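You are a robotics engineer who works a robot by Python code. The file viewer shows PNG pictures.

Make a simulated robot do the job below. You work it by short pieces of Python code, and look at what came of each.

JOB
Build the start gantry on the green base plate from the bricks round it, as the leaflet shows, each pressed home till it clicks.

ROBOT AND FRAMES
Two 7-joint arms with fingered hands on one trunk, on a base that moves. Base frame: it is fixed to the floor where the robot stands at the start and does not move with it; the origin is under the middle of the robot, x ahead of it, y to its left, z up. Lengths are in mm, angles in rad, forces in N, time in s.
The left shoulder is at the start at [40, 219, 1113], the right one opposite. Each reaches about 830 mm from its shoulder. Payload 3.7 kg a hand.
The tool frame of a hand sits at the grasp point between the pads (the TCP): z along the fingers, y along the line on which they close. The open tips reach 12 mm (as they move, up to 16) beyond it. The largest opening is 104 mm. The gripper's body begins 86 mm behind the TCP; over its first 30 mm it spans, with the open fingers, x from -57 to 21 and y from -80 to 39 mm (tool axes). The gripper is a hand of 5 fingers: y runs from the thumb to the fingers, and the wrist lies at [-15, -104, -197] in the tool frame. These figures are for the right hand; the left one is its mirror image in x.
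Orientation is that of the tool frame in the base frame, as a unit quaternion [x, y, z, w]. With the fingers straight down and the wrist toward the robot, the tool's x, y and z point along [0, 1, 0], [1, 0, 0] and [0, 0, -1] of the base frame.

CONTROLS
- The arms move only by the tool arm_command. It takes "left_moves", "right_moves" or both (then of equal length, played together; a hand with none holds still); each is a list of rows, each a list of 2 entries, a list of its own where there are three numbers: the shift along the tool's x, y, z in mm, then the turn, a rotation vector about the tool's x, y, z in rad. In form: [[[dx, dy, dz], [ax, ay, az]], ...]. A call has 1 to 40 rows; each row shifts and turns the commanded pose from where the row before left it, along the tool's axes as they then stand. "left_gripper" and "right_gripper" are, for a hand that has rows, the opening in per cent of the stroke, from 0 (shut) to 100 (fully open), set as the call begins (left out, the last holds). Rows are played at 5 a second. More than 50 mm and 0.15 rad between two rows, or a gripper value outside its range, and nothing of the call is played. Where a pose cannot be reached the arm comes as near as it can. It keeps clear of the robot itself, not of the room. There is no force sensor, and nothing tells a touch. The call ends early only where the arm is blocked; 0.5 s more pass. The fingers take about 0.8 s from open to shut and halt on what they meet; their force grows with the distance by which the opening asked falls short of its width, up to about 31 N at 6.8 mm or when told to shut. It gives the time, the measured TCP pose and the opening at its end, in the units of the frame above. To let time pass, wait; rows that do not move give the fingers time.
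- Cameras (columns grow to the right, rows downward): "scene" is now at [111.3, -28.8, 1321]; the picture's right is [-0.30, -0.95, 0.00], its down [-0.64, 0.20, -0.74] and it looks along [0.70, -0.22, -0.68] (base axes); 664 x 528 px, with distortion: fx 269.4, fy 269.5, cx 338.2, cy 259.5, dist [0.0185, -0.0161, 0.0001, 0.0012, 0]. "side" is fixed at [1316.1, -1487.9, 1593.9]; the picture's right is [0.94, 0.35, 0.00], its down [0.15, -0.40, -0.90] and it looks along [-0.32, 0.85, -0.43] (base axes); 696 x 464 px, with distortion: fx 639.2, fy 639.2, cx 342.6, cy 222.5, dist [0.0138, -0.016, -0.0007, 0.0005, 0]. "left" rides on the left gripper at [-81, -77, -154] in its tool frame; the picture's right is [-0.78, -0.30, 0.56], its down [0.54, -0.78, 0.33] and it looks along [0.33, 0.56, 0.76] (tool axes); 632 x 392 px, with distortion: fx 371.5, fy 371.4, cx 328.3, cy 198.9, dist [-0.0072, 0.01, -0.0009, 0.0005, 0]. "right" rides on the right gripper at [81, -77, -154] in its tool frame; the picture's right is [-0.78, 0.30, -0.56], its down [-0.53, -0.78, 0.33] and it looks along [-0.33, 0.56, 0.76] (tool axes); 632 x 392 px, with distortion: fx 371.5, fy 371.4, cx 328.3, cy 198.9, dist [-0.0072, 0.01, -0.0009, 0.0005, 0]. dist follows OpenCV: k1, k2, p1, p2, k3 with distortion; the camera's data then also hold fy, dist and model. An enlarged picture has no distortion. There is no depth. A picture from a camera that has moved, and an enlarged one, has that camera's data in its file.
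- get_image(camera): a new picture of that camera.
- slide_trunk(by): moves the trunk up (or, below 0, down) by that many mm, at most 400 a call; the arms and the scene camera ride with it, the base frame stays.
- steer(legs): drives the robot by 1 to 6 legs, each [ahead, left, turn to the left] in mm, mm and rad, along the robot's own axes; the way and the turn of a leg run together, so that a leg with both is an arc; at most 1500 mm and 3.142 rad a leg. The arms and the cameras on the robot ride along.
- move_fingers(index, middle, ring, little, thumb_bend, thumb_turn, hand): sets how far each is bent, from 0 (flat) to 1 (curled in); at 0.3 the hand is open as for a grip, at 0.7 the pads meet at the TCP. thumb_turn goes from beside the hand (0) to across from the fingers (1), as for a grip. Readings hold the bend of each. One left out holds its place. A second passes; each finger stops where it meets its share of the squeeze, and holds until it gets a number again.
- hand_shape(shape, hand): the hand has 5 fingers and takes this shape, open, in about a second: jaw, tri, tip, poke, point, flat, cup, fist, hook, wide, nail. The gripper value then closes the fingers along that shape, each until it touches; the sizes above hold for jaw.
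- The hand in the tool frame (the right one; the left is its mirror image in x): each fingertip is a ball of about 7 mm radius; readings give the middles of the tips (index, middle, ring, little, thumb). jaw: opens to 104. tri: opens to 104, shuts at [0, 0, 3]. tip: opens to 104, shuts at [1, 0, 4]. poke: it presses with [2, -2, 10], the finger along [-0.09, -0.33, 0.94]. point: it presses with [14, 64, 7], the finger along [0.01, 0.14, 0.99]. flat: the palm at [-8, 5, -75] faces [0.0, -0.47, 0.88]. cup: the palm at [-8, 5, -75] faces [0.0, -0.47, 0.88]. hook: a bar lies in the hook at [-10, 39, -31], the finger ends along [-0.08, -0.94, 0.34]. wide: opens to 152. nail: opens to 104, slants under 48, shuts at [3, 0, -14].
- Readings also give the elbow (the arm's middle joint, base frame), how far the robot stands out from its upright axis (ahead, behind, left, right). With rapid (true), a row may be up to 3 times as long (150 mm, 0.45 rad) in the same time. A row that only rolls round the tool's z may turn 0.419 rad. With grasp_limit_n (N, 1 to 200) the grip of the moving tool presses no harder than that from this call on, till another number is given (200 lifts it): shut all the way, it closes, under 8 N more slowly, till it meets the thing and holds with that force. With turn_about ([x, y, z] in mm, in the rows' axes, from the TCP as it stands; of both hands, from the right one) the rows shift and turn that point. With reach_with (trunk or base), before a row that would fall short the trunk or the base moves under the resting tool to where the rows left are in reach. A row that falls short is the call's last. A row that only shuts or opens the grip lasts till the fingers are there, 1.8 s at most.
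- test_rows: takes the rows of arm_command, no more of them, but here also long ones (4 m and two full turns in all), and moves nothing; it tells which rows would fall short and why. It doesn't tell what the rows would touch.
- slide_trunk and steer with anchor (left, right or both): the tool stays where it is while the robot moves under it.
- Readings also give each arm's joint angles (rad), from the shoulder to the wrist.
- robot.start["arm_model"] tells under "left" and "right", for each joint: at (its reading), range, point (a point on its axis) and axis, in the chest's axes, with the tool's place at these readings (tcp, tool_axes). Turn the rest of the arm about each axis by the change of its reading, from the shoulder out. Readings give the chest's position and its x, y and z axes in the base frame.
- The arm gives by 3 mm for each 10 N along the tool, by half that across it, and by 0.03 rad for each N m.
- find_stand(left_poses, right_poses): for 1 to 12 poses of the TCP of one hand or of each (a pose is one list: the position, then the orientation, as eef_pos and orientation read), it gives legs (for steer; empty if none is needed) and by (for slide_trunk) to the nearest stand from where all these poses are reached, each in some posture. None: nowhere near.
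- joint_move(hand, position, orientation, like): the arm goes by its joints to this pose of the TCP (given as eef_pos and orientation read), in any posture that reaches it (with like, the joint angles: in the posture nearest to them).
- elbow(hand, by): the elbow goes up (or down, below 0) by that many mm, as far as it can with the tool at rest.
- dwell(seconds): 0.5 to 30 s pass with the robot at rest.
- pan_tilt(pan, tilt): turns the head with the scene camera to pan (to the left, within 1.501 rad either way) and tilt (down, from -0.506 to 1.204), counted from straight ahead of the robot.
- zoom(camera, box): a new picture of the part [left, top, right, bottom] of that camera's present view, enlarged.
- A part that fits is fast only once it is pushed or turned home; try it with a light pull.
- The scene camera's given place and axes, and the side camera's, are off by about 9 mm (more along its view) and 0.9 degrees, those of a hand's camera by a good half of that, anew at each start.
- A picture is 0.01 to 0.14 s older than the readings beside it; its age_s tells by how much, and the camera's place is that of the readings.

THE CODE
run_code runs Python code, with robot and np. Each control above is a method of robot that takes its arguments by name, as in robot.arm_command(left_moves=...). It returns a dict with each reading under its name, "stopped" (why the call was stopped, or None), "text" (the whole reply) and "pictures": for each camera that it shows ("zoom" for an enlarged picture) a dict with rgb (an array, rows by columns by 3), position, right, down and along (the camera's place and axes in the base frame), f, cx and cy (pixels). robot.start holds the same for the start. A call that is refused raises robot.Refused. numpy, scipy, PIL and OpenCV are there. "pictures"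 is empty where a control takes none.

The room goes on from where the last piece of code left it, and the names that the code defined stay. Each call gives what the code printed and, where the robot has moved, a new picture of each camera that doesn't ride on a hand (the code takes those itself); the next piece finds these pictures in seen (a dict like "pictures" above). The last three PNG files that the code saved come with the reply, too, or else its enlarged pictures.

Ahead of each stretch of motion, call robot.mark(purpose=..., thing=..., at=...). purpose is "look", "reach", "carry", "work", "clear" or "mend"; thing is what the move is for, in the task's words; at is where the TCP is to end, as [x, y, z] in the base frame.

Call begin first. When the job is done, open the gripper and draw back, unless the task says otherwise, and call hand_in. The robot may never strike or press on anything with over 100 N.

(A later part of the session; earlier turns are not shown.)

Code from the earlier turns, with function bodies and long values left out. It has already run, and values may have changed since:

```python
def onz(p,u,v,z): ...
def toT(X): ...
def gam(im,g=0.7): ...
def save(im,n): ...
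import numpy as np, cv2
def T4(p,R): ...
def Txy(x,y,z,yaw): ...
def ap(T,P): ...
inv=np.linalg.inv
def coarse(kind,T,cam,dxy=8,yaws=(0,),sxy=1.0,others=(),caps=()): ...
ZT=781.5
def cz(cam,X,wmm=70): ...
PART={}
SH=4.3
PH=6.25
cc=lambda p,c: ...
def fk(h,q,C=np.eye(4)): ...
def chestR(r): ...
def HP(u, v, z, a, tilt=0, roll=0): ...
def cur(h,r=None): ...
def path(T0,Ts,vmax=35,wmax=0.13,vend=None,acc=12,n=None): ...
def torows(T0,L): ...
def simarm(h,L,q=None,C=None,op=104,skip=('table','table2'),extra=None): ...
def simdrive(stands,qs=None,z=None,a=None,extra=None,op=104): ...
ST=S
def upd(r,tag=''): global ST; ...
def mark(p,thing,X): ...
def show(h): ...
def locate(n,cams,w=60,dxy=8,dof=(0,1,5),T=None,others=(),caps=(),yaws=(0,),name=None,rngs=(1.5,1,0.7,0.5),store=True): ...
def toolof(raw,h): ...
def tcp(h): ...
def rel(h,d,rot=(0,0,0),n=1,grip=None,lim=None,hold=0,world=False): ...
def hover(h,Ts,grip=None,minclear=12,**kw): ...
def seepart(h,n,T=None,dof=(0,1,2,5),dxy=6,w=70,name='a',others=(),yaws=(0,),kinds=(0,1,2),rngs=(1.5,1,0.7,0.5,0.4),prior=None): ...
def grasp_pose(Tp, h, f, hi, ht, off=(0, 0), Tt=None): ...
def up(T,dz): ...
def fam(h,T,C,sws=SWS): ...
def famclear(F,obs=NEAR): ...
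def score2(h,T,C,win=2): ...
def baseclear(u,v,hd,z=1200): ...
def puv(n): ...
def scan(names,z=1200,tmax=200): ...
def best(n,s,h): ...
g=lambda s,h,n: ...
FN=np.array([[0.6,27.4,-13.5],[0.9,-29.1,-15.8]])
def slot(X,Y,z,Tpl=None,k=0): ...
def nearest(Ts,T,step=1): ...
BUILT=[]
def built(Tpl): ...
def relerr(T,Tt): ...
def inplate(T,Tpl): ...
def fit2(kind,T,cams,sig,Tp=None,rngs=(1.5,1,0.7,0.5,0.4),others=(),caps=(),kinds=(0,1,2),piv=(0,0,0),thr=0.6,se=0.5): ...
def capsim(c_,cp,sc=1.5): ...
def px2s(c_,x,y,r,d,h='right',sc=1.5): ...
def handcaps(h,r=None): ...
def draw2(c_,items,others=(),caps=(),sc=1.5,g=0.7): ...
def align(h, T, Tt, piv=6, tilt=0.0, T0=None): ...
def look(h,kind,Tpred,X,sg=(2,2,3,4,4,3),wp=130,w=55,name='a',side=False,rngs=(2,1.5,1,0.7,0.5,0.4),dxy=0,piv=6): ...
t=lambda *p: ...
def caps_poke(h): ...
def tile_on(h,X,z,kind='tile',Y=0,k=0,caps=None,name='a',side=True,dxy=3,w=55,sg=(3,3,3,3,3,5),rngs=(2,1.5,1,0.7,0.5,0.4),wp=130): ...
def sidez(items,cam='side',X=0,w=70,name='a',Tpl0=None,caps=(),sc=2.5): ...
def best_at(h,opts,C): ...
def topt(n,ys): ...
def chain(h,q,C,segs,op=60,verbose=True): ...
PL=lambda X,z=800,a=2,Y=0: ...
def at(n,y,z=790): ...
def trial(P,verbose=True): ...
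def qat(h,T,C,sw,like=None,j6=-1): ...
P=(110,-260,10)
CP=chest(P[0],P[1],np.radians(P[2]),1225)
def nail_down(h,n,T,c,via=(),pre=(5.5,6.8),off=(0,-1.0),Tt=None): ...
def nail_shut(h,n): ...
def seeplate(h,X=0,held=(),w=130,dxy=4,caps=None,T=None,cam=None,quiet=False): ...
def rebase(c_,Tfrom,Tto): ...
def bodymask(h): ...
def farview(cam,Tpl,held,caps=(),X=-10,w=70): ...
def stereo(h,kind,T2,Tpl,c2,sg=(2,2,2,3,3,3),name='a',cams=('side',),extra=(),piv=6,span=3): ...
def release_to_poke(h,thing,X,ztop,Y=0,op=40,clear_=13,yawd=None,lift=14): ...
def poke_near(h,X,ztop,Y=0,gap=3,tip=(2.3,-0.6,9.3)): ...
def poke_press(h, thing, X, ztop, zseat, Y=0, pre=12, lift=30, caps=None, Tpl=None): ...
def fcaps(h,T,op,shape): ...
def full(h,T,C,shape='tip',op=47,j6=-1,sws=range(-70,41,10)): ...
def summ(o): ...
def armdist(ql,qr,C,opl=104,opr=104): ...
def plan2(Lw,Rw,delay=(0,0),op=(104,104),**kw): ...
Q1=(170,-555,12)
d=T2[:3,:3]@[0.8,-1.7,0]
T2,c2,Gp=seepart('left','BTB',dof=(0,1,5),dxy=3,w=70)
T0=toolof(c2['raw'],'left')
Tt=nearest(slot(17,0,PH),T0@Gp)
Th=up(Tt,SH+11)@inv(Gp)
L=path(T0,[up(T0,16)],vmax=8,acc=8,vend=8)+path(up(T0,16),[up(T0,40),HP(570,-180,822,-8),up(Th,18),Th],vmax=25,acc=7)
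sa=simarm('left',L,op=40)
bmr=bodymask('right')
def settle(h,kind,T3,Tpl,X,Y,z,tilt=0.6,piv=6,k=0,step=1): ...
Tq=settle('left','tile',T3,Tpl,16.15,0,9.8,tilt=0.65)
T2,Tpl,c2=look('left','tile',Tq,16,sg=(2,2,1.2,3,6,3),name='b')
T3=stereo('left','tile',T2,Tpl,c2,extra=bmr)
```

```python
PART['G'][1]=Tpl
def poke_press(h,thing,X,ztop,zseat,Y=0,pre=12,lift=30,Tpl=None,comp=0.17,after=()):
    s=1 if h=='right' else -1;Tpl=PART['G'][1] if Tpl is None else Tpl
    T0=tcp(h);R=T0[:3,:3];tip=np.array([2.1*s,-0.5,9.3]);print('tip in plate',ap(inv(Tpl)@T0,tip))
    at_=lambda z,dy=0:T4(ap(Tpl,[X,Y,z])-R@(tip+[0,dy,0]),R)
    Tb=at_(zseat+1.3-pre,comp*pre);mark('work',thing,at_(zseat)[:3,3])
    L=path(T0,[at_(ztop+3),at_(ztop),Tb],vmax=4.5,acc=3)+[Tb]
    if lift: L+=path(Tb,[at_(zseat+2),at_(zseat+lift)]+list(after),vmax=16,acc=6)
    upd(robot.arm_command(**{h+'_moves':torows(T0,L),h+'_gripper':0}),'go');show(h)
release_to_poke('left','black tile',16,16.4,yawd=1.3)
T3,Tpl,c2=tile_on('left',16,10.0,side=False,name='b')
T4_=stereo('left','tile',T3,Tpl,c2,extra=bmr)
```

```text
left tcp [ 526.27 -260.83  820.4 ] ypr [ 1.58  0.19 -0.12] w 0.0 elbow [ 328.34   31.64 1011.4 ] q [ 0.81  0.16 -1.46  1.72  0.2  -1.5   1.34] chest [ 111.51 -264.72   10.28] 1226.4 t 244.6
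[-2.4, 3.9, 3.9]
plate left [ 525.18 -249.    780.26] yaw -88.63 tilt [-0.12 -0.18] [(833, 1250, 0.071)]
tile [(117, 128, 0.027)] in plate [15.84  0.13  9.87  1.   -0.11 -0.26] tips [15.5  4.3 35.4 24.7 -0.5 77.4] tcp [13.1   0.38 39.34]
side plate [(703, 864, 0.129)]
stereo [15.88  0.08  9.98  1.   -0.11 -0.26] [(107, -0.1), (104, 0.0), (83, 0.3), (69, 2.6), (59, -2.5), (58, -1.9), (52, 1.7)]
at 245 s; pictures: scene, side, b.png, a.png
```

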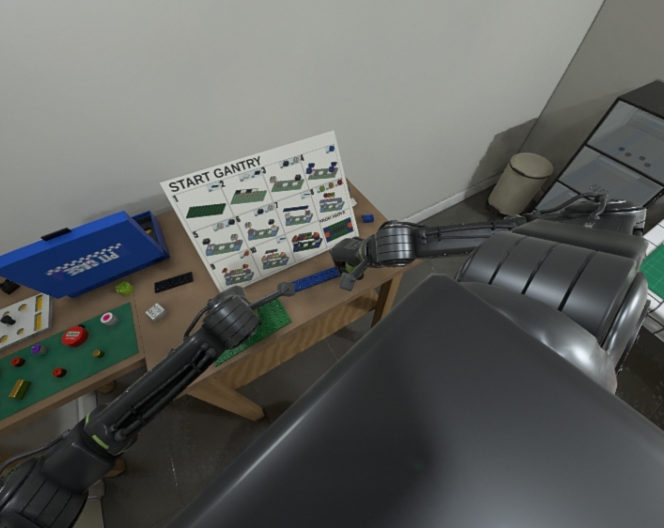

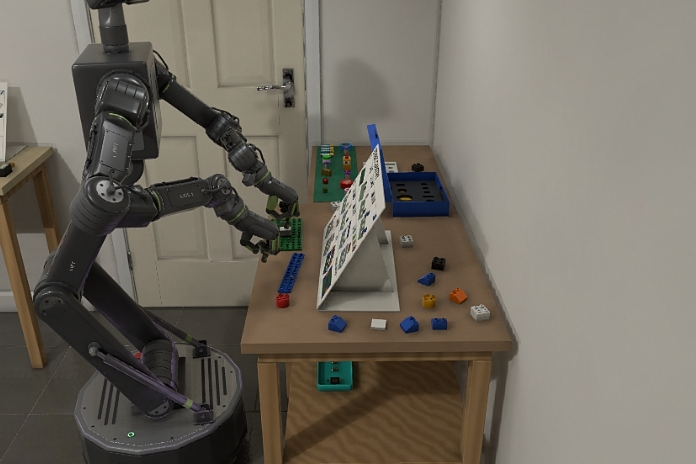

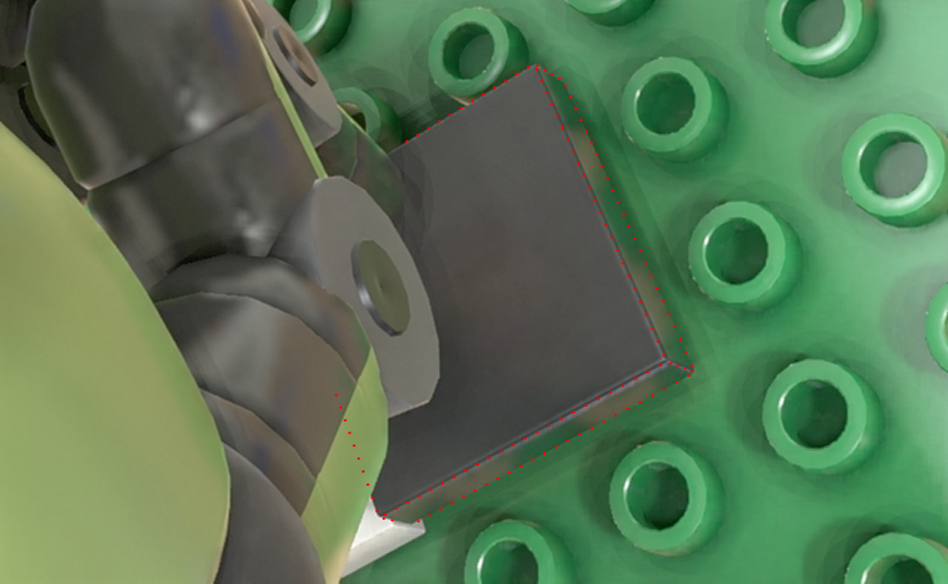

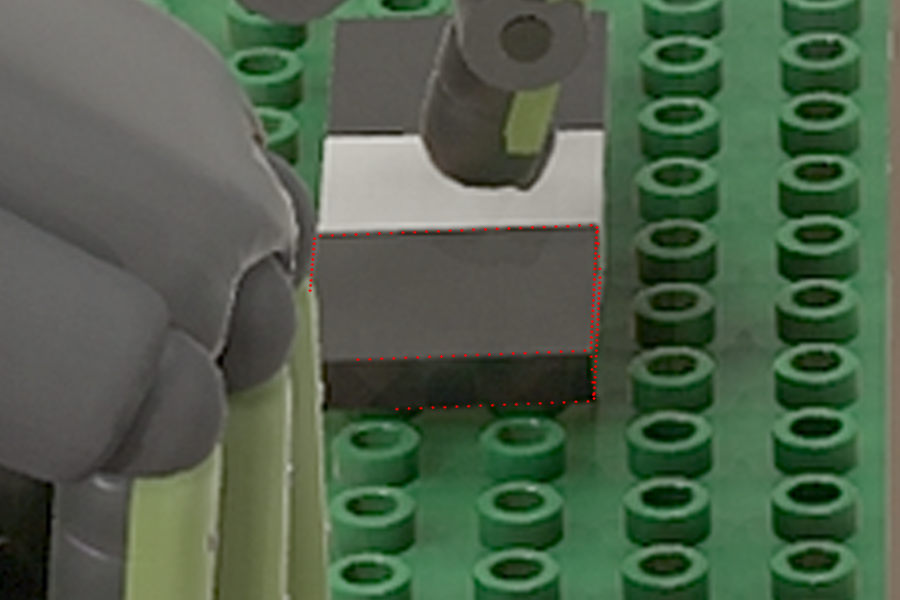

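```python
poke_press('left','black tile',16,16.3,12.8,lift=35)
c_,Tp=sidez([('tile',Txy(16,0,6.6,0))],X=-10,caps=bodymask('left')+bmr,sc=1.5)
Tpl,c1=seeplate('left',16,held=[('tile',slot(16,0,6.4))],caps=caps_poke('left'));PART['G'][1]=Tpl
T3,Tpl,c2=tile_on('left',16,6.5,side=False,name='b',sg=(0.2,0.2,3,3,3,1))
```

```text
tip in plate [15.24 -0.12 30.05]
left tcp [ 525.79 -262.47  837.8 ] ypr [1.58 0.16 0.03] w 0.0 elbow [ 336.48   29.82 1013.1 ] q [ 0.83  0.15 -1.44  1.76  0.22 -1.54  1.33] chest [ 111.7  -264.8    10.28] 1226.6 t 247.6
side plate [(815, 945, 0.131)] [ 523.93 -248.52  780.07]
   tile [(91, 115, 0.14)] [16.  -0.   6.4] 0.15675934817723908
plate left [ 524.3  -250.12  780.8 ] yaw -88.76 tilt [-0.09 -0.01] [(849, 1290, 0.071)]
plate left [ 524.28 -250.14  780.79] yaw -88.75 tilt [-0.09 -0.02] [(883, 1290, 0.066)]
tile [(137, 147, 0.029)] in plate [15.95 -0.03  6.43  0.67 -0.88 -0.22] tips [14.8  1.5 54.  20.1 -1.1 97.6] tcp [13.09  1.39 56.99]
at 248 s; pictures: scene, side, a.png, b.png
```

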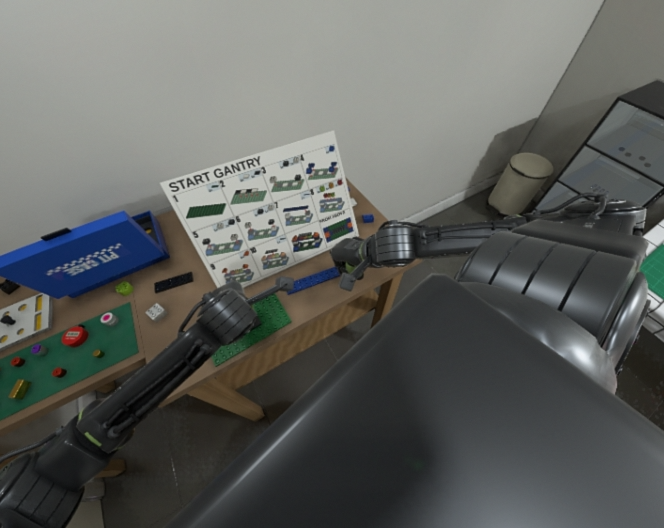

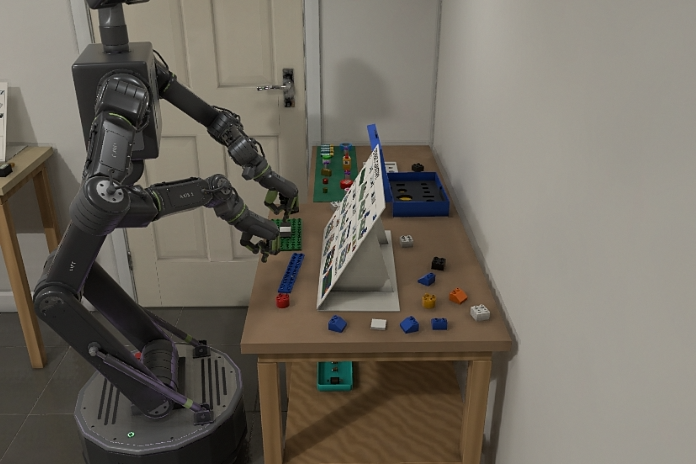

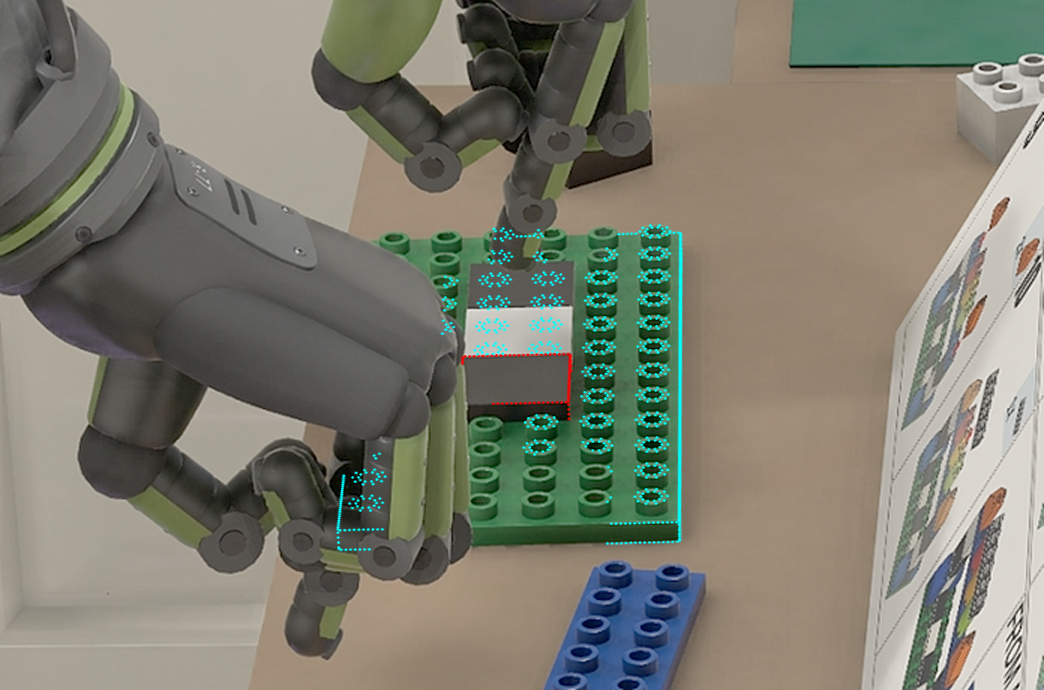

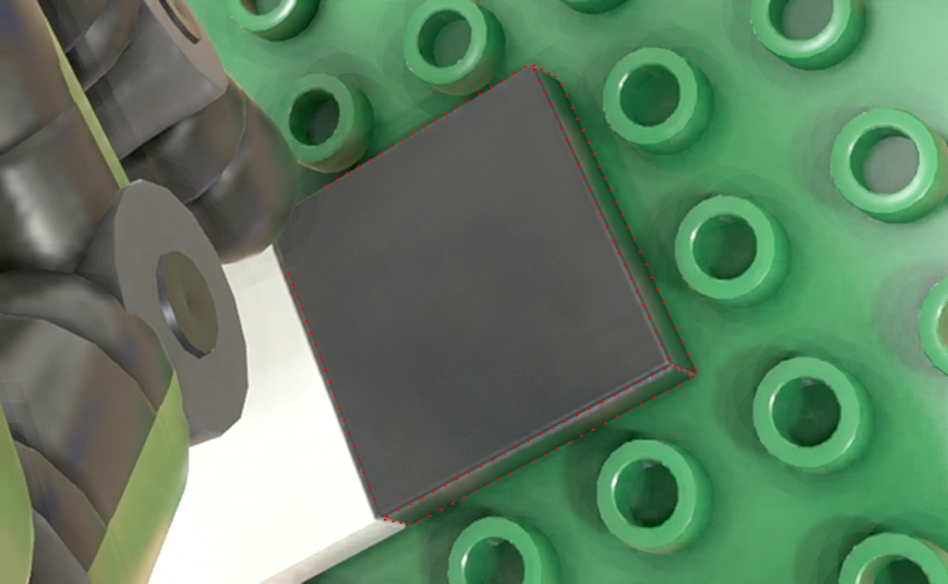

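```python
BUILT.append(('BTB',Txy(16,0,6.4,0)));PU,PV,_=puv('G')
Lpark=HP(500,10,900,10)
mark('clear','black tile',Lpark[:3,3])
hover('left',[HP(520,-215,865,3),Lpark],vmax=40)
TgW=grasp_pose(PART['WTB'][1],'right',FN,5.5,6.8,Tt=HP(0,0,0,80))
mark('reach','white tile',TgW[:3,3])
legs,w=simdrive([Q1]);print(legs,w[:3]);assert w[0][0]>30
upd(robot.steer(legs=legs),'steer');show('right')
upd(robot.hand_shape(shape='nail',hand='right'))
L=path(tcp('right'),[HP(650,-780,855,55),up(TgW,55)]);print(len(L),simarm('right',L,op=104))
```

```text
sim 10 {'q': array([ 0.82,  0.98, -1.19,  2.18,  0.51, -1.31,  1.19]), 'err': np.float64(0.0), 'margin': np.float64(0.33), 'sw': -12, 'worst': [(63, 'leaf', 'fing', 0), (67, 'clutter', 'fing', 7), (128, 'legFL', 'fing', 4)]}
left tcp [501.4   10.58 898.6 ] ypr [ 9.85 -0.2   0.11] w 0.0 elbow [ 210.62  236.23 1100.  ] q [ 0.83  0.98 -1.19  2.19  0.5  -1.32  1.2 ] chest [ 110.76 -263.43   10.28] 1225.1 t 250.8
[[1.7961341678006069, -297.5362441539673, 0.03006262269629717]] [(47, 'leaf', 'r_fing', 0.54), (54, 'table', 'r_fing', 0.29), (62, 'clutter', 'l_fing', 0.08)]
right tcp [ 553.21 -790.32  845.2 ] ypr [13.69  0.31 -0.15] w 0.0 elbow [  286.75 -1057.44  1113.5 ] q [-0.42  1.2  -0.19  2.33  0.35 -0.96  0.97] chest [ 170.54 -560.13   12.09] 1225.3 t 253.5
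12 {'q': array([ 0.76,  0.67, -0.71,  1.1 ,  1.52, -1.19, -1.15]), 'err': np.float64(0.1), 'margin': np.float64(0.2), 'sw': -31, 'worst': [(48, 'leaf', 'fing', 9), (66, 'supR', 'fing', 11), (110, 'legFR', 'fing', 0)]}
at 255 s; pictures: scene, side
```

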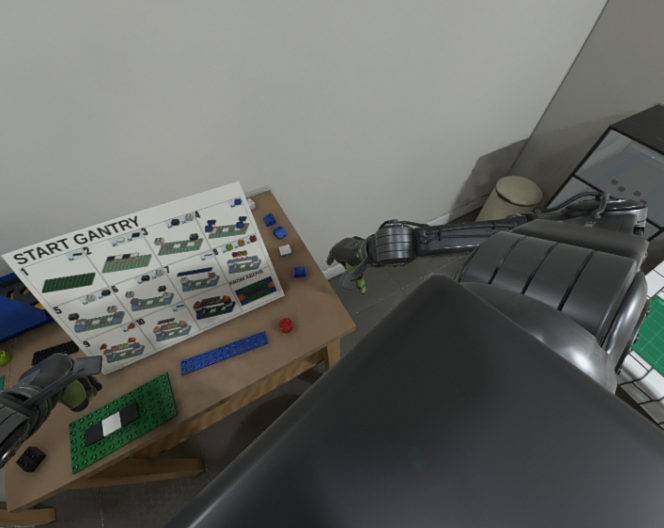

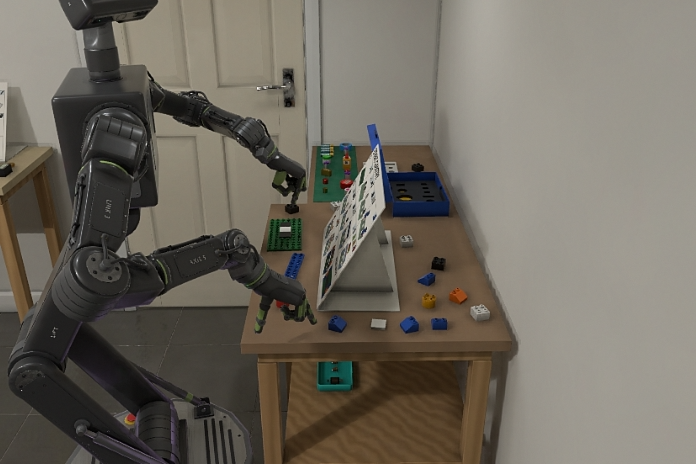

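```python
hover('right',[HP(650,-780,855,55),up(TgW,55)])
T,c,G=seepart('right','WTB',dof=(0,1,5),w=70)
p=cc(robot.get_image(camera='right')['pictures']['right'],'right');save(cv2.resize(gam(p['rgb'],0.7),None,fx=1.5,fy=1.5),'b')
for n in['S1','S2']:
    o=locate(n,['right'],w=60,dxy=5,caps=handcaps('right'),store=False);print(np.round(puv(n),1))
```

```text
sim 12 {'q': array([ 0.76,  0.67, -0.71,  1.1 ,  1.52, -1.19, -1.15]), 'err': np.float64(0.1), 'margin': np.float64(0.2), 'sw': -31, 'worst': [(46, 'leaf', 'fing', 8), (65, 'supR', 'fing', 11), (120, 'legFR', 'fing', 0)]}
right tcp [ 757.05 -707.24  824.4 ] ypr [80.29 -0.82  0.14] w 98.6 elbow [ 478.07 -914.35 1047.3 ] q [ 0.75  0.67 -0.7   1.11  1.5  -1.2  -1.14] chest [ 171.88 -558.74   12.09] 1224.1 t 257.7
WTB right [ 752.18 -706.25  780.09] yaw -9.83 tilt [0. 0.] [(131, 156, 0.088)] tips in part [  1.92  56.8   42.94   1.67 -59.03  43.92]
S1 right [ 660.61 -710.58  780.09] yaw -24.13 [(228, 262, 0.078)]
[ 662.5 -710.5  -24.1]
S2 right [ 816.68 -715.79  780.09] yaw -164.49 [(27, 63, 0.14)]
[ 820.6 -720.  -162.9]
at 258 s; pictures: scene, side, a.png, b.png
```

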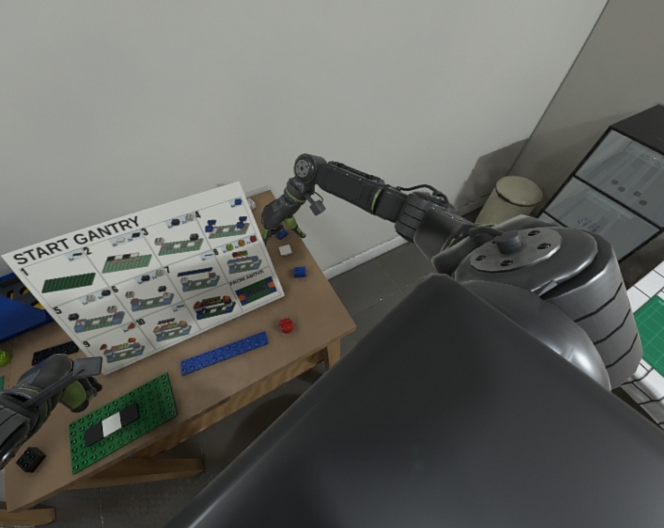

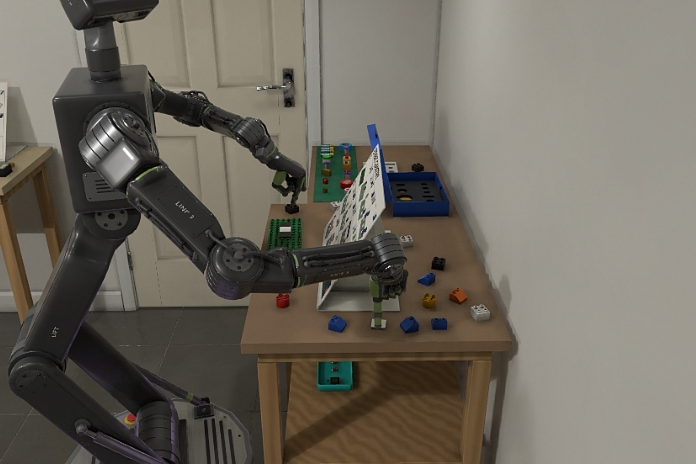

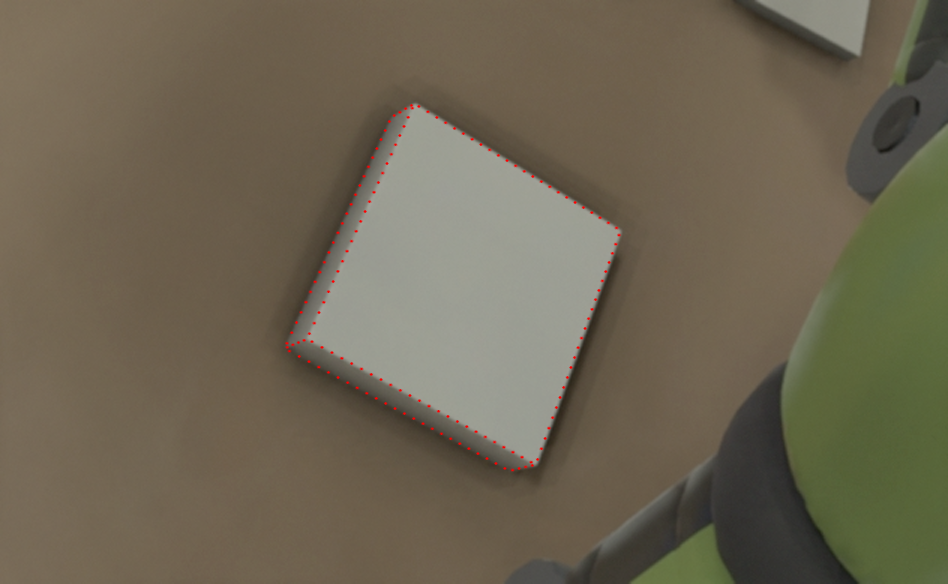

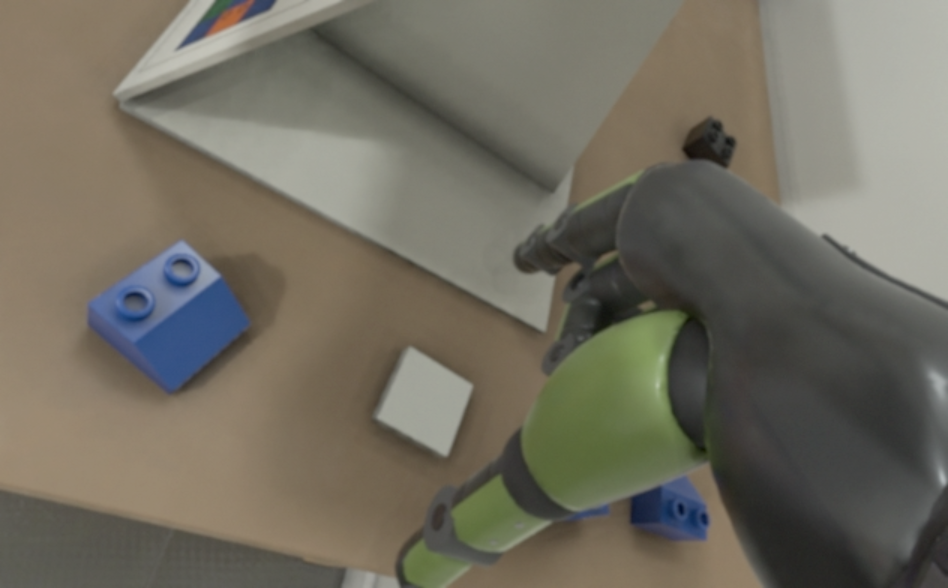

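```python
cp=handcaps('right')
Tz,st,sd=fit2('tile',T,[c],(3,3,5,0.01,0.01,3),caps=cp);print(toT(Tz[:3,3]),st,sd)
cs=cz('right',ap(PART['S1'][1],[0,0,10]),50);Ts,s=coarse('slope',PART['S1'][1],cs,5,(0,),caps=cp);Ts,st,sd=fit2('slope',Ts,[cs],(3,3,5,0.01,0.01,3),caps=cp,rngs=(2,1.5,1,0.7,0.5,0.4));print(toT(Ts[:3,3]),st,sd)
print(toT(tcp('right')[:3,3]),toT(cur('right')[:3,3]),toT(fk('right',np.array(ST['right_joint angles']),chestR(ST))[0][:3,3]))
for px in[(545/1.5,331/1.5),(122/1.5,108/1.5)]: print(toT(onz(p,px,ZT)))
```

```text
[ 751.72 -706.66  781.3 ] [(155, 156, 0.049)] [0.23 0.25 0.61 0.01 0.01 0.3 ]
[ 660.61 -710.72  780.53] [(228, 262, 0.062)] [0.09 0.14 0.48 0.01 0.01 0.23]
[ 754.3  -706.87  825.68] [ 757.05 -707.24  824.4 ] [ 754.31 -705.77  825.34]
Traceback (most recent call last):
  File "code150", line 5, in <module>
    for px in[(545/1.5,331/1.5),(122/1.5,108/1.5)]: print(toT(onz(p,px,ZT)))
                                                              ~~~^^^^^^^^^
TypeError: onz() missing 1 required positional argument: 'z'
at 258 s; pictures: 1115_zoom.png
```

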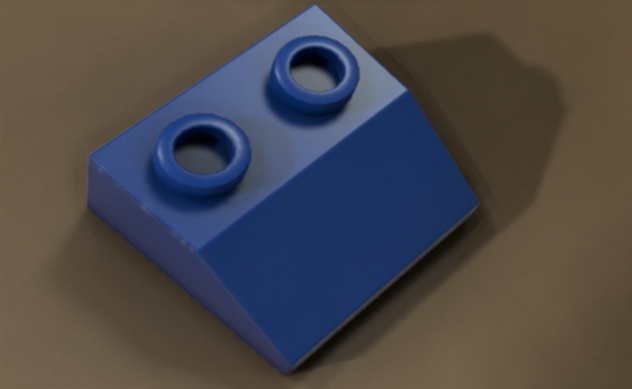

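```python
A=toT(onz(p,545/1.5,332/1.5,ZT));B=toT(onz(p,122/1.5,109/1.5,ZT));print(A,B)
Tg=grasp_pose(T,'right',FN,5.5,6.8,off=(0,-1))
for pt in[(3,46,-18),(6,58,-42),(-46,26,-30),(-42,0,-36),(-2,-50,-18)]: print(pt,toT(ap(Tg,pt)))
S2T=PART['S2'][1];print([toT(ap(S2T,[x,y,0]))[:2].round(0) for x in(-16,16) for y in(-16,16)])
```

```text
[ 808.35 -650.88  780.09] [ 616.44 -643.43  780.09]
(3, 46, -18) [ 757.53 -660.72  790.41]
(6, 58, -42) [ 756.49 -648.81  814.62]
(-46, 26, -30) [ 802.51 -688.77  802.06]
(-42, 0, -36) [ 794.24 -713.85  807.6 ]
(-2, -50, -18) [ 746.57 -756.21  788.72]
[array([ 831., -700.]), array([ 841., -731.]), array([ 801., -709.]), array([ 810., -740.])]
at 258 s; pictures: none, as the robot has not moved
```

```python
T2,c2,G2=nail_down('right','WTB',T,c)
```

```text
6 {'q': array([ 0.72,  0.6 , -0.7 ,  0.95,  1.51, -1.14, -1.29]), 'err': np.float64(0.1), 'margin': np.float64(0.81), 'sw': -33, 'worst': [(53, 'leaf', 'fing', 0), (66, 'supR', 'fing', 0), (151, 'legBR', 'fing', 5)]}
right tcp [ 755.35 -706.63  772.3 ] ypr [80.41 -0.91 -0.11] w 34.3 elbow [ 471.94 -887.76 1029.2 ] q [ 0.72  0.59 -0.69  0.95  1.5  -1.14 -1.29] chest [ 171.88 -558.74   12.08] 1224.1 t 259.4
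[  3.4  20.6 -15.9   1.7 -23.8 -15.4] cmd [ 752.93 -706.26  771.6 ] cam [ 754.57 -704.    774.17]
WTB right [ 753.   -703.33  780.09] yaw -9.43 tilt [0. 0.] [(74, 125, 0.073)] tips in part [ -1.79  19.9   10.35  -0.08 -24.48   9.04]
at 259 s; pictures: scene, side, a.png
```

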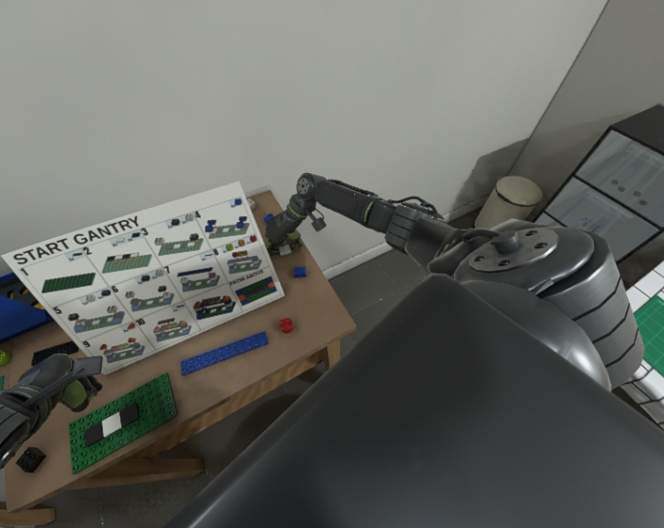

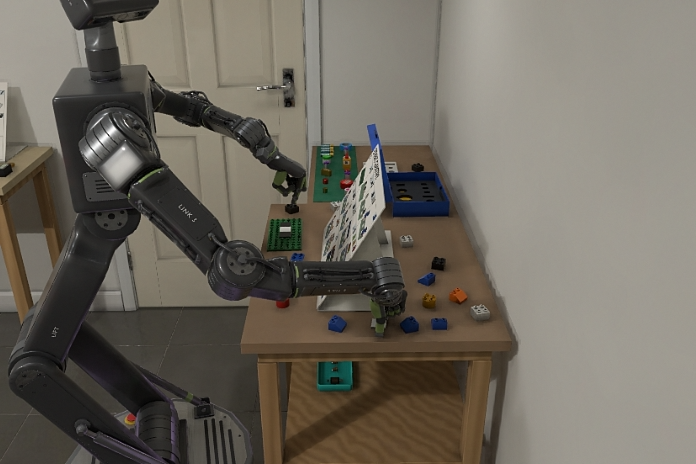

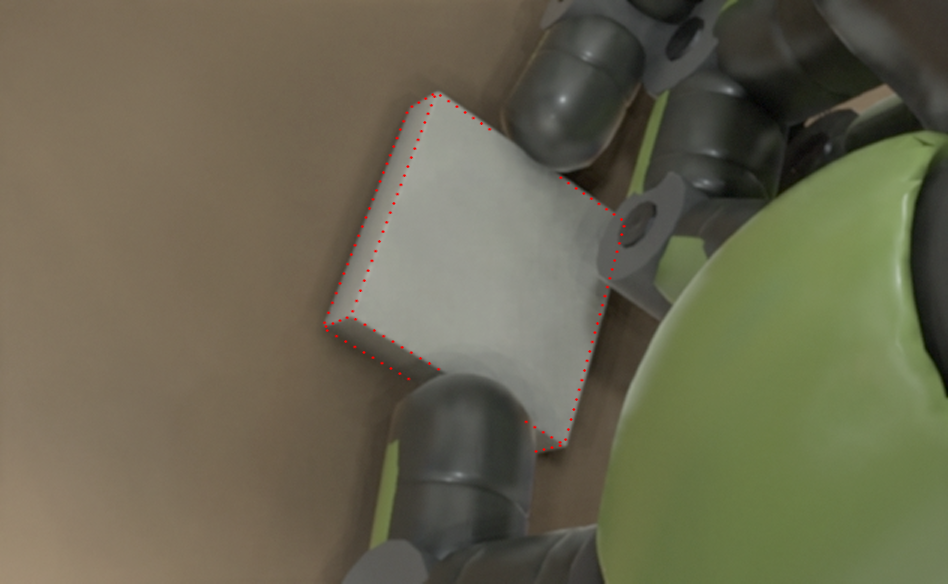

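```python
PART['WTB'][1]=T2
T2,c2,Gp=nail_shut('right','WTB');show('right');print(np.array(ST['right_fingertips'])[[0,4]].ravel(),ST['right_bend'])
T3,st,sd=fit2('tile',T2,[c2],(2,2,2,6,6,3),caps=handcaps('right'),piv=(0,0,6));print(st,relerr(T3,T2))
save(draw2(c2,[('tile',T3)],caps=handcaps('right')),'a')
```

```text
w 29.5
WTB right [ 752.75 -703.61  780.09] yaw -9.12 tilt [0. 0.] [(76, 121, 0.144)] tips in part [ -0.83  20.3    9.14  -0.34 -23.53   9.96]
right tcp [ 754.94 -703.74  772.  ] ypr [80.52 -1.12 -0.25] w 29.5 elbow [ 471.94 -887.76 1029.2 ] q [ 0.72  0.59 -0.69  0.95  1.5  -1.14 -1.29] chest [ 172.2  -558.     12.09] 1224.6 t 260.4
[  2.5  20.1 -14.2   1.8 -23.7 -15.9] [0.71, 0.93, 0.95, 0.96, 0.5, 1.0]
[(109, 122, 0.034)] [-0.23 -0.31  0.78  0.23 -0.91 -0.18]
at 260 s; pictures: scene, side, a.png
```

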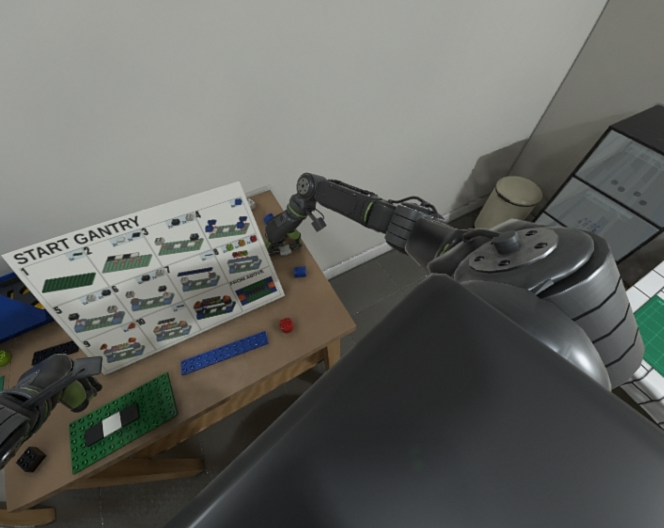

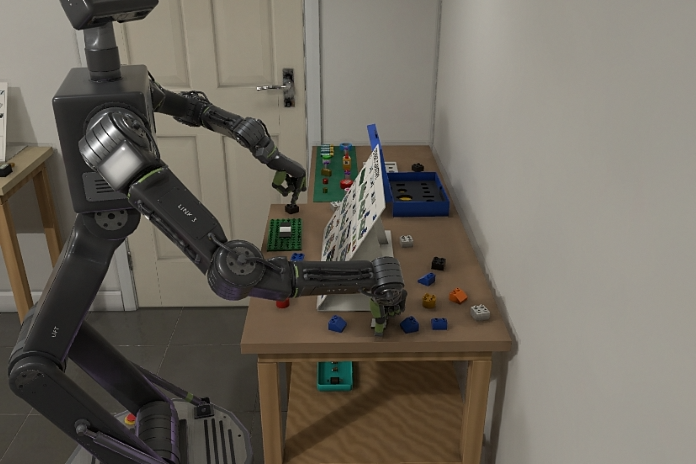

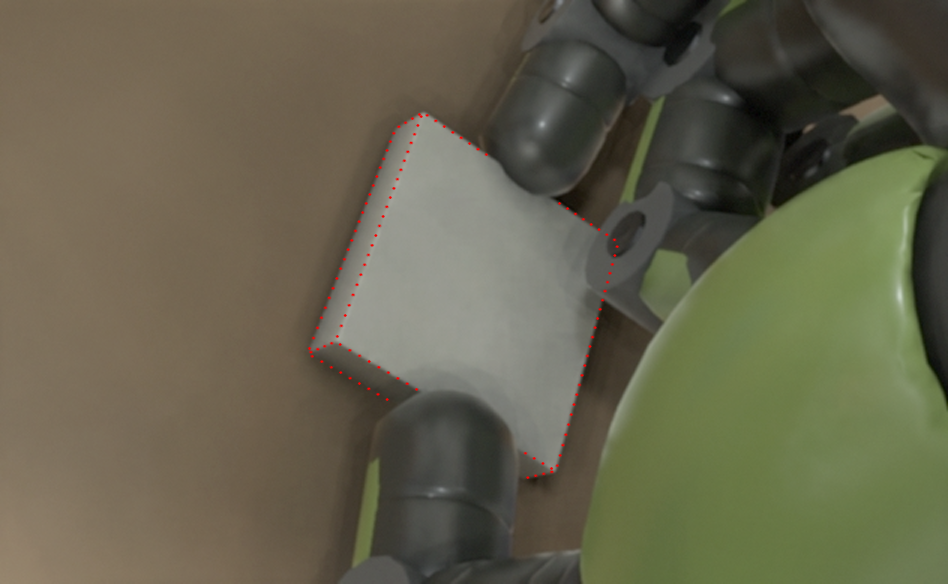

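```python
Gp=inv(tcp('right'))@T2
Tt=slot(48,0,PH);mark('carry','white tile',Tt[:3,3]+[0,0,-6])
rel('right',[0,0,24],n=3,world=True);show('right');print(np.array(ST['right_fingertips'])[[0,4]].ravel(),ST['right_bend'])
Tq=tcp('right')@Gp;c2=cz('right',ap(Tq,[0,0,3]),55);T3,st,sd=fit2('tile',Tq,[c2],(2,2,1.5,6,8,3),caps=handcaps('right'),piv=(0,0,6),rngs=(3,2.5,1.5,1,0.7,0.5,0.4));print(st,relerr(T3,Tq))
save(draw2(c2,[('tile',T3)],caps=handcaps('right')),'a')
Rq=HP(545,-745,845,14)
q=chain('right',np.array(ST['right_joint angles']),chestR(ST),[('ret',[HP(750,-712,825,80),HP(680,-748,842,65),HP(600,-750,845,35),Rq])],op=30)
print(simdrive([P],qs={'right':q,'left':np.array(ST['left_joint angles'])},op=30),toT(fk('right',q,CP)[0][:3,3]))
chain('right',q,CP,[('pl',[PL(48,820),PL(48,790)])],op=30)
```

```text
right tcp [ 755.9  -703.28  793.1 ] ypr [80.64 -0.91 -0.11] w 26.5 elbow [ 475.69 -900.21 1037.7 ] q [ 0.72  0.63 -0.69  1.03  1.49 -1.16 -1.22] chest [ 172.28 -559.34   12.09] 1225.2 t 261.5
[  2.5  20.1 -14.2   2.  -22.  -15.1] [0.71, 0.99, 1.0, 1.0, 0.5, 1.0]
[(79, 120, 0.029)] [-0.2   0.37 -1.04  4.13 -6.51  0.6 ]
ret      13 [-0.23  1.04 -0.37  2.37  0.27 -1.14  0.92] err 0.1 mg 0.14 sw -17 [(39, 'leaf', 'fing', 3), (66, 'supR', 'fing', 0)]
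([[-3.781641875952039, 305.74742413114404, -0.03646334168254298]], [(63, 'leaf', 'r_fing', 0.21), (68, 'clutter', 'l_fing', 0.83), (69, 'table', 'r_fing', 0.0), (82, 'legFR', 'base', 0.0), (120, 'table2', 'l_fing', 0.71)]) [ 476.58 -459.02  845.59]
pl       8 [ 0.17  0.39 -0.77  1.98 -0.13 -1.45  0.97] err 0.1 mg 0.14 sw -59 [(51, 'leaf', 'fing', 7), (149, 'supL', 'fing', 5)]
at 261 s; pictures: scene, side, a.png
```

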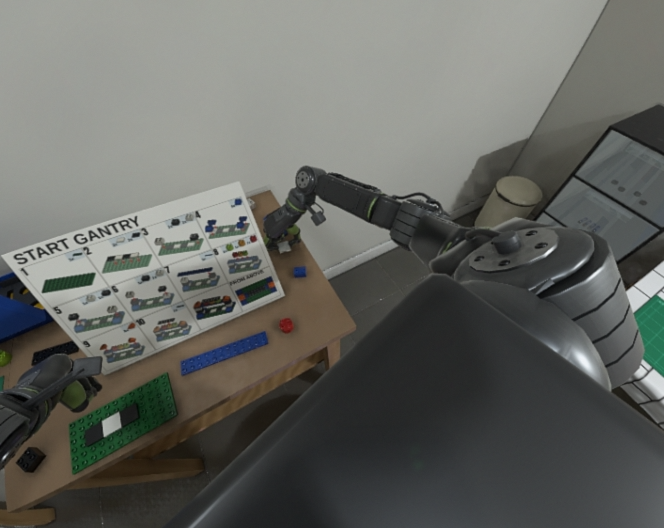

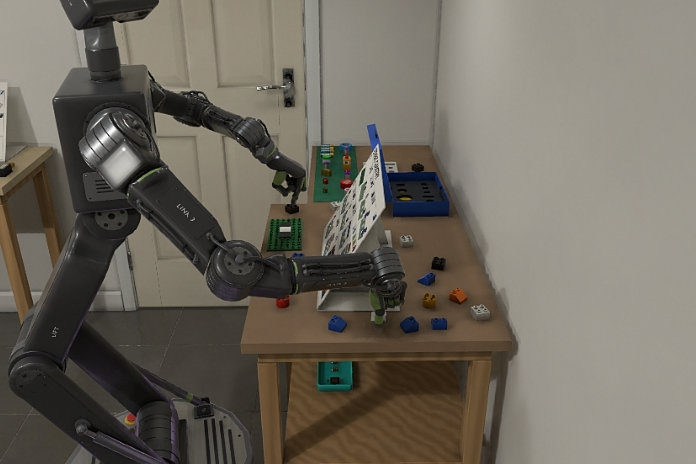

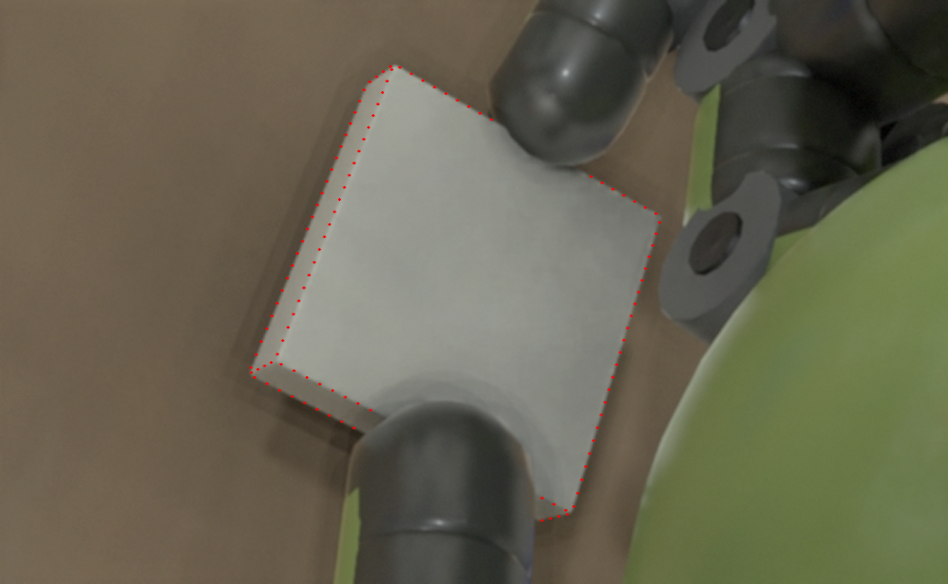

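```python
Gp=inv(tcp('right'))@T3
Rq=HP(562,-742,840,12)
hover('right',[HP(750,-712,825,80),HP(680,-746,840,65),HP(610,-748,842,33),Rq],vmax=28,acc=7)
assert ST['right_gripper_width']>22
legs,w=simdrive([P],op=30);print(legs,w[:3]);assert w[0][0]>30
upd(robot.steer(legs=legs),'steer');show('right');assert ST['right_gripper_width']>22
T0=tcp('right');Tq=T0@Gp;c2=cz('right',ap(Tq,[0,0,3]),55);T3,st,sd=fit2('tile',Tq,[c2],(2,2,1.5,6,8,3),caps=handcaps('right'),piv=(0,0,6),rngs=(3,2.5,1.5,1,0.7,0.5,0.4));print(st,relerr(T3,Tq))
Gp=inv(T0)@T3
Th=align('right',T3,slot(49,0,PH+SH+9),tilt=0.5,T0=T0)
hover('right',[up(Th,22),Th],vmax=28,acc=7)
T2,Tpl,c2=look('right','tile',tcp('right')@Gp,48,sg=(2,2,1.2,6,6,3),dxy=4,rngs=(2,1.5,1,0.7,0.5,0.4),name='b')
T3=stereo('right','tile',T2,Tpl,c2)
```

```text
sim 15 {'q': array([-0.16,  0.98, -0.4 ,  2.32,  0.27, -1.17,  0.9 ]), 'err': np.float64(0.1), 'margin': np.float64(0.19), 'sw': -21, 'worst': [(38, 'leaf', 'fing', 5), (64, 'supR', 'fing', 0), (97, 'legFR', 'fing', 13)]}
right tcp [ 562.15 -744.26  840.5 ] ypr [12.06 -0.26  0.  ] w 26.5 elbow [  296.78 -1022.92  1045.1 ] q [-0.17  0.99 -0.39  2.32  0.27 -1.16  0.91] chest [ 170.66 -558.55   12.09] 1224.4 t 264.9
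[[-2.3569799667999596, 304.65867095031626, -0.03638146920038046]] [(47, 'leaf', 'r_fing', 0.25), (65, 'table', 'r_fing', 0.0), (67, 'clutter', 'l_fing', 0.83)]
right tcp [ 496.43 -463.4   840.2 ] ypr [ 9.85 -0.21 -0.15] w 26.4 elbow [ 215.86 -731.29 1044.5 ] q [-0.17  0.99 -0.39  2.32  0.28 -1.16  0.91] chest [ 111.78 -262.56    9.61] 1224.4 t 267.6
[(116, 121, 0.03)] [-0.35  0.36 -0.38 -1.33 -1.19 -1.71]
sim 11 {'q': array([ 0.16,  0.41, -0.73,  2.01, -0.06, -1.42,  0.97]), 'err': np.float64(0.0), 'margin': np.float64(0.2), 'sw': -59, 'worst': [(52, 'leaf', 'fing', 10), (146, 'supL', 'fing', 7), (191, 'supR', 'fing', 0)]}
right tcp [ 524.05 -303.32  795.2 ] ypr [2.27 0.9  3.77] w 26.4 elbow [ 265.28 -577.17  933.8 ] q [ 0.15  0.41 -0.73  2.02 -0.06 -1.42  0.97] chest [ 113.33 -262.99    9.61] 1223.8 t 270.8
plate right [ 524.76 -248.9   779.43] yaw -88.83 tilt [0.01 0.01] [(475, 1330, 0.088)]
tile [(120, 122, 0.047)] in plate [ 54.16  -2.25  20.18  -2.6  -17.69   2.7 ] tips in plate [ 52.2  17.9  29.1  55.7 -23.4  31.7]
side plate [(727, 845, 0.126)]
stereo [ 55.1   -1.11  18.    -2.6  -17.69   2.7 ] [(109, 2.6), (94, 2.5), (50, -3.1), (32, -0.9), (30, -0.1), (27, -2.2), (20, 1.4)]
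at 271 s; pictures: scene, side, b.png, a.png
```

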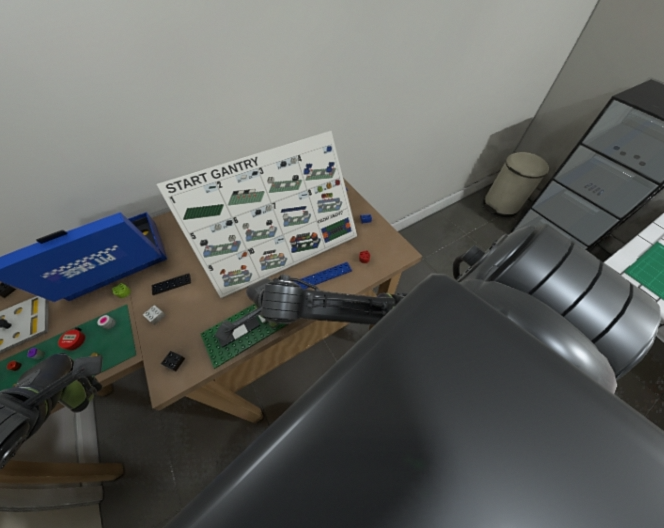

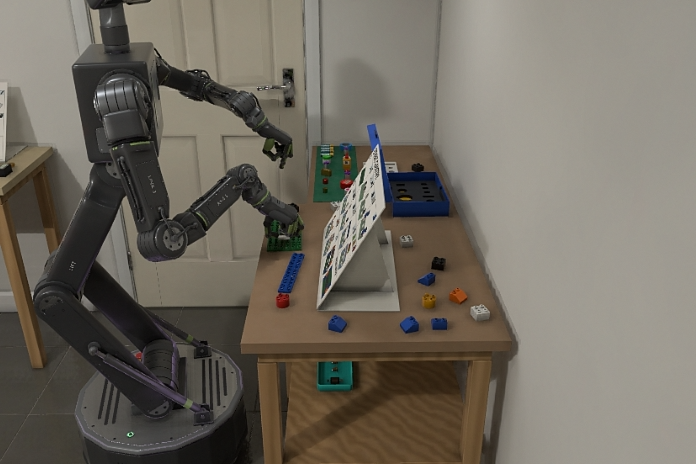

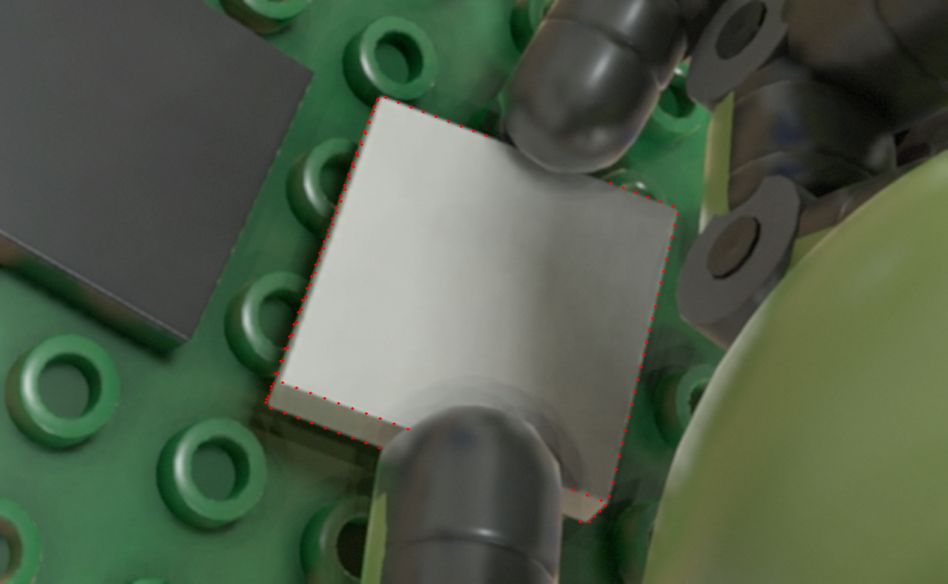

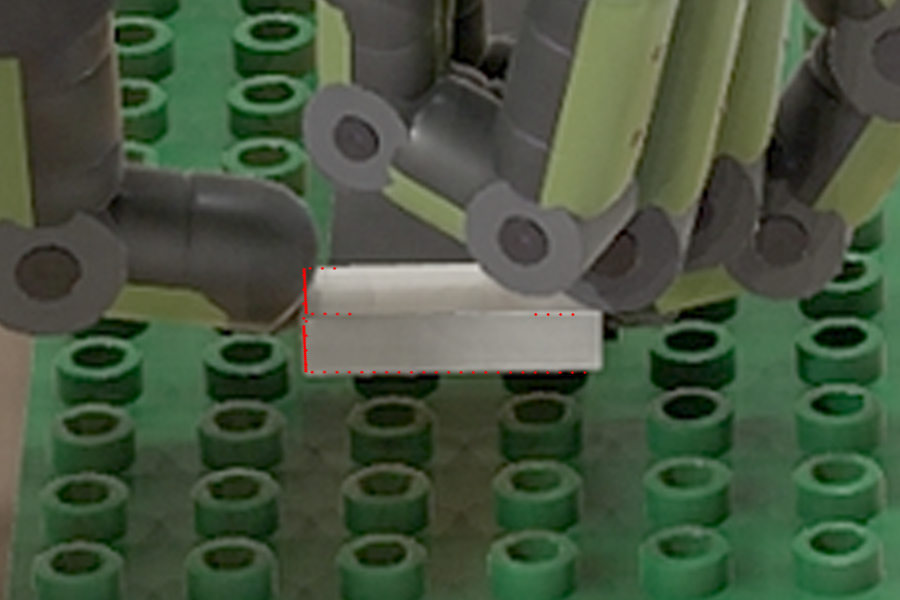

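```python
PART['G'][1]=Tpl
Tq=settle('right','tile',T3,Tpl,48.3,0,9.8,tilt=0.45)
T2,Tpl,c2=look('right','tile',Tq,48,sg=(2,2,1.2,4,6,3),name='b',rngs=(3,2.5,2,1.5,1,0.7,0.5,0.4))
T3=stereo('right','tile',T2,Tpl,c2)
```

```text
move [ 5.51  1.26  8.36 -1.5   7.97  2.49]
right tcp [ 527.24 -297.83  787.6 ] ypr [-0.49 -0.36 11.43] w 26.1 elbow [ 245.67 -584.51  931.7 ] q [ 0.08  0.42 -0.68  2.01 -0.05 -1.26  1.05] chest [ 113.24 -262.95    9.61] 1223.8 t 272.1
plate right [ 525.09 -249.93  780.49] yaw -88.82 tilt [ 0.07 -0.04] [(494, 1283, 0.087)]
tile [(110, 110, 0.033)] in plate [48.23  0.61 11.69 -0.31 -2.89 -1.95] tips in plate [ 49.1  19.6  22.3  48.9 -22.4  23.9]
side plate [(498, 644, 0.15)]
stereo [48.4   0.9  11.13 -0.31 -2.89 -1.95] [(83, 0.7), (62, 2.0), (62, 0.6), (43, -1.7), (35, -1.3), (25, 3.1), (24, -2.8)]
at 272 s; pictures: scene, side, b.png, a.png
```

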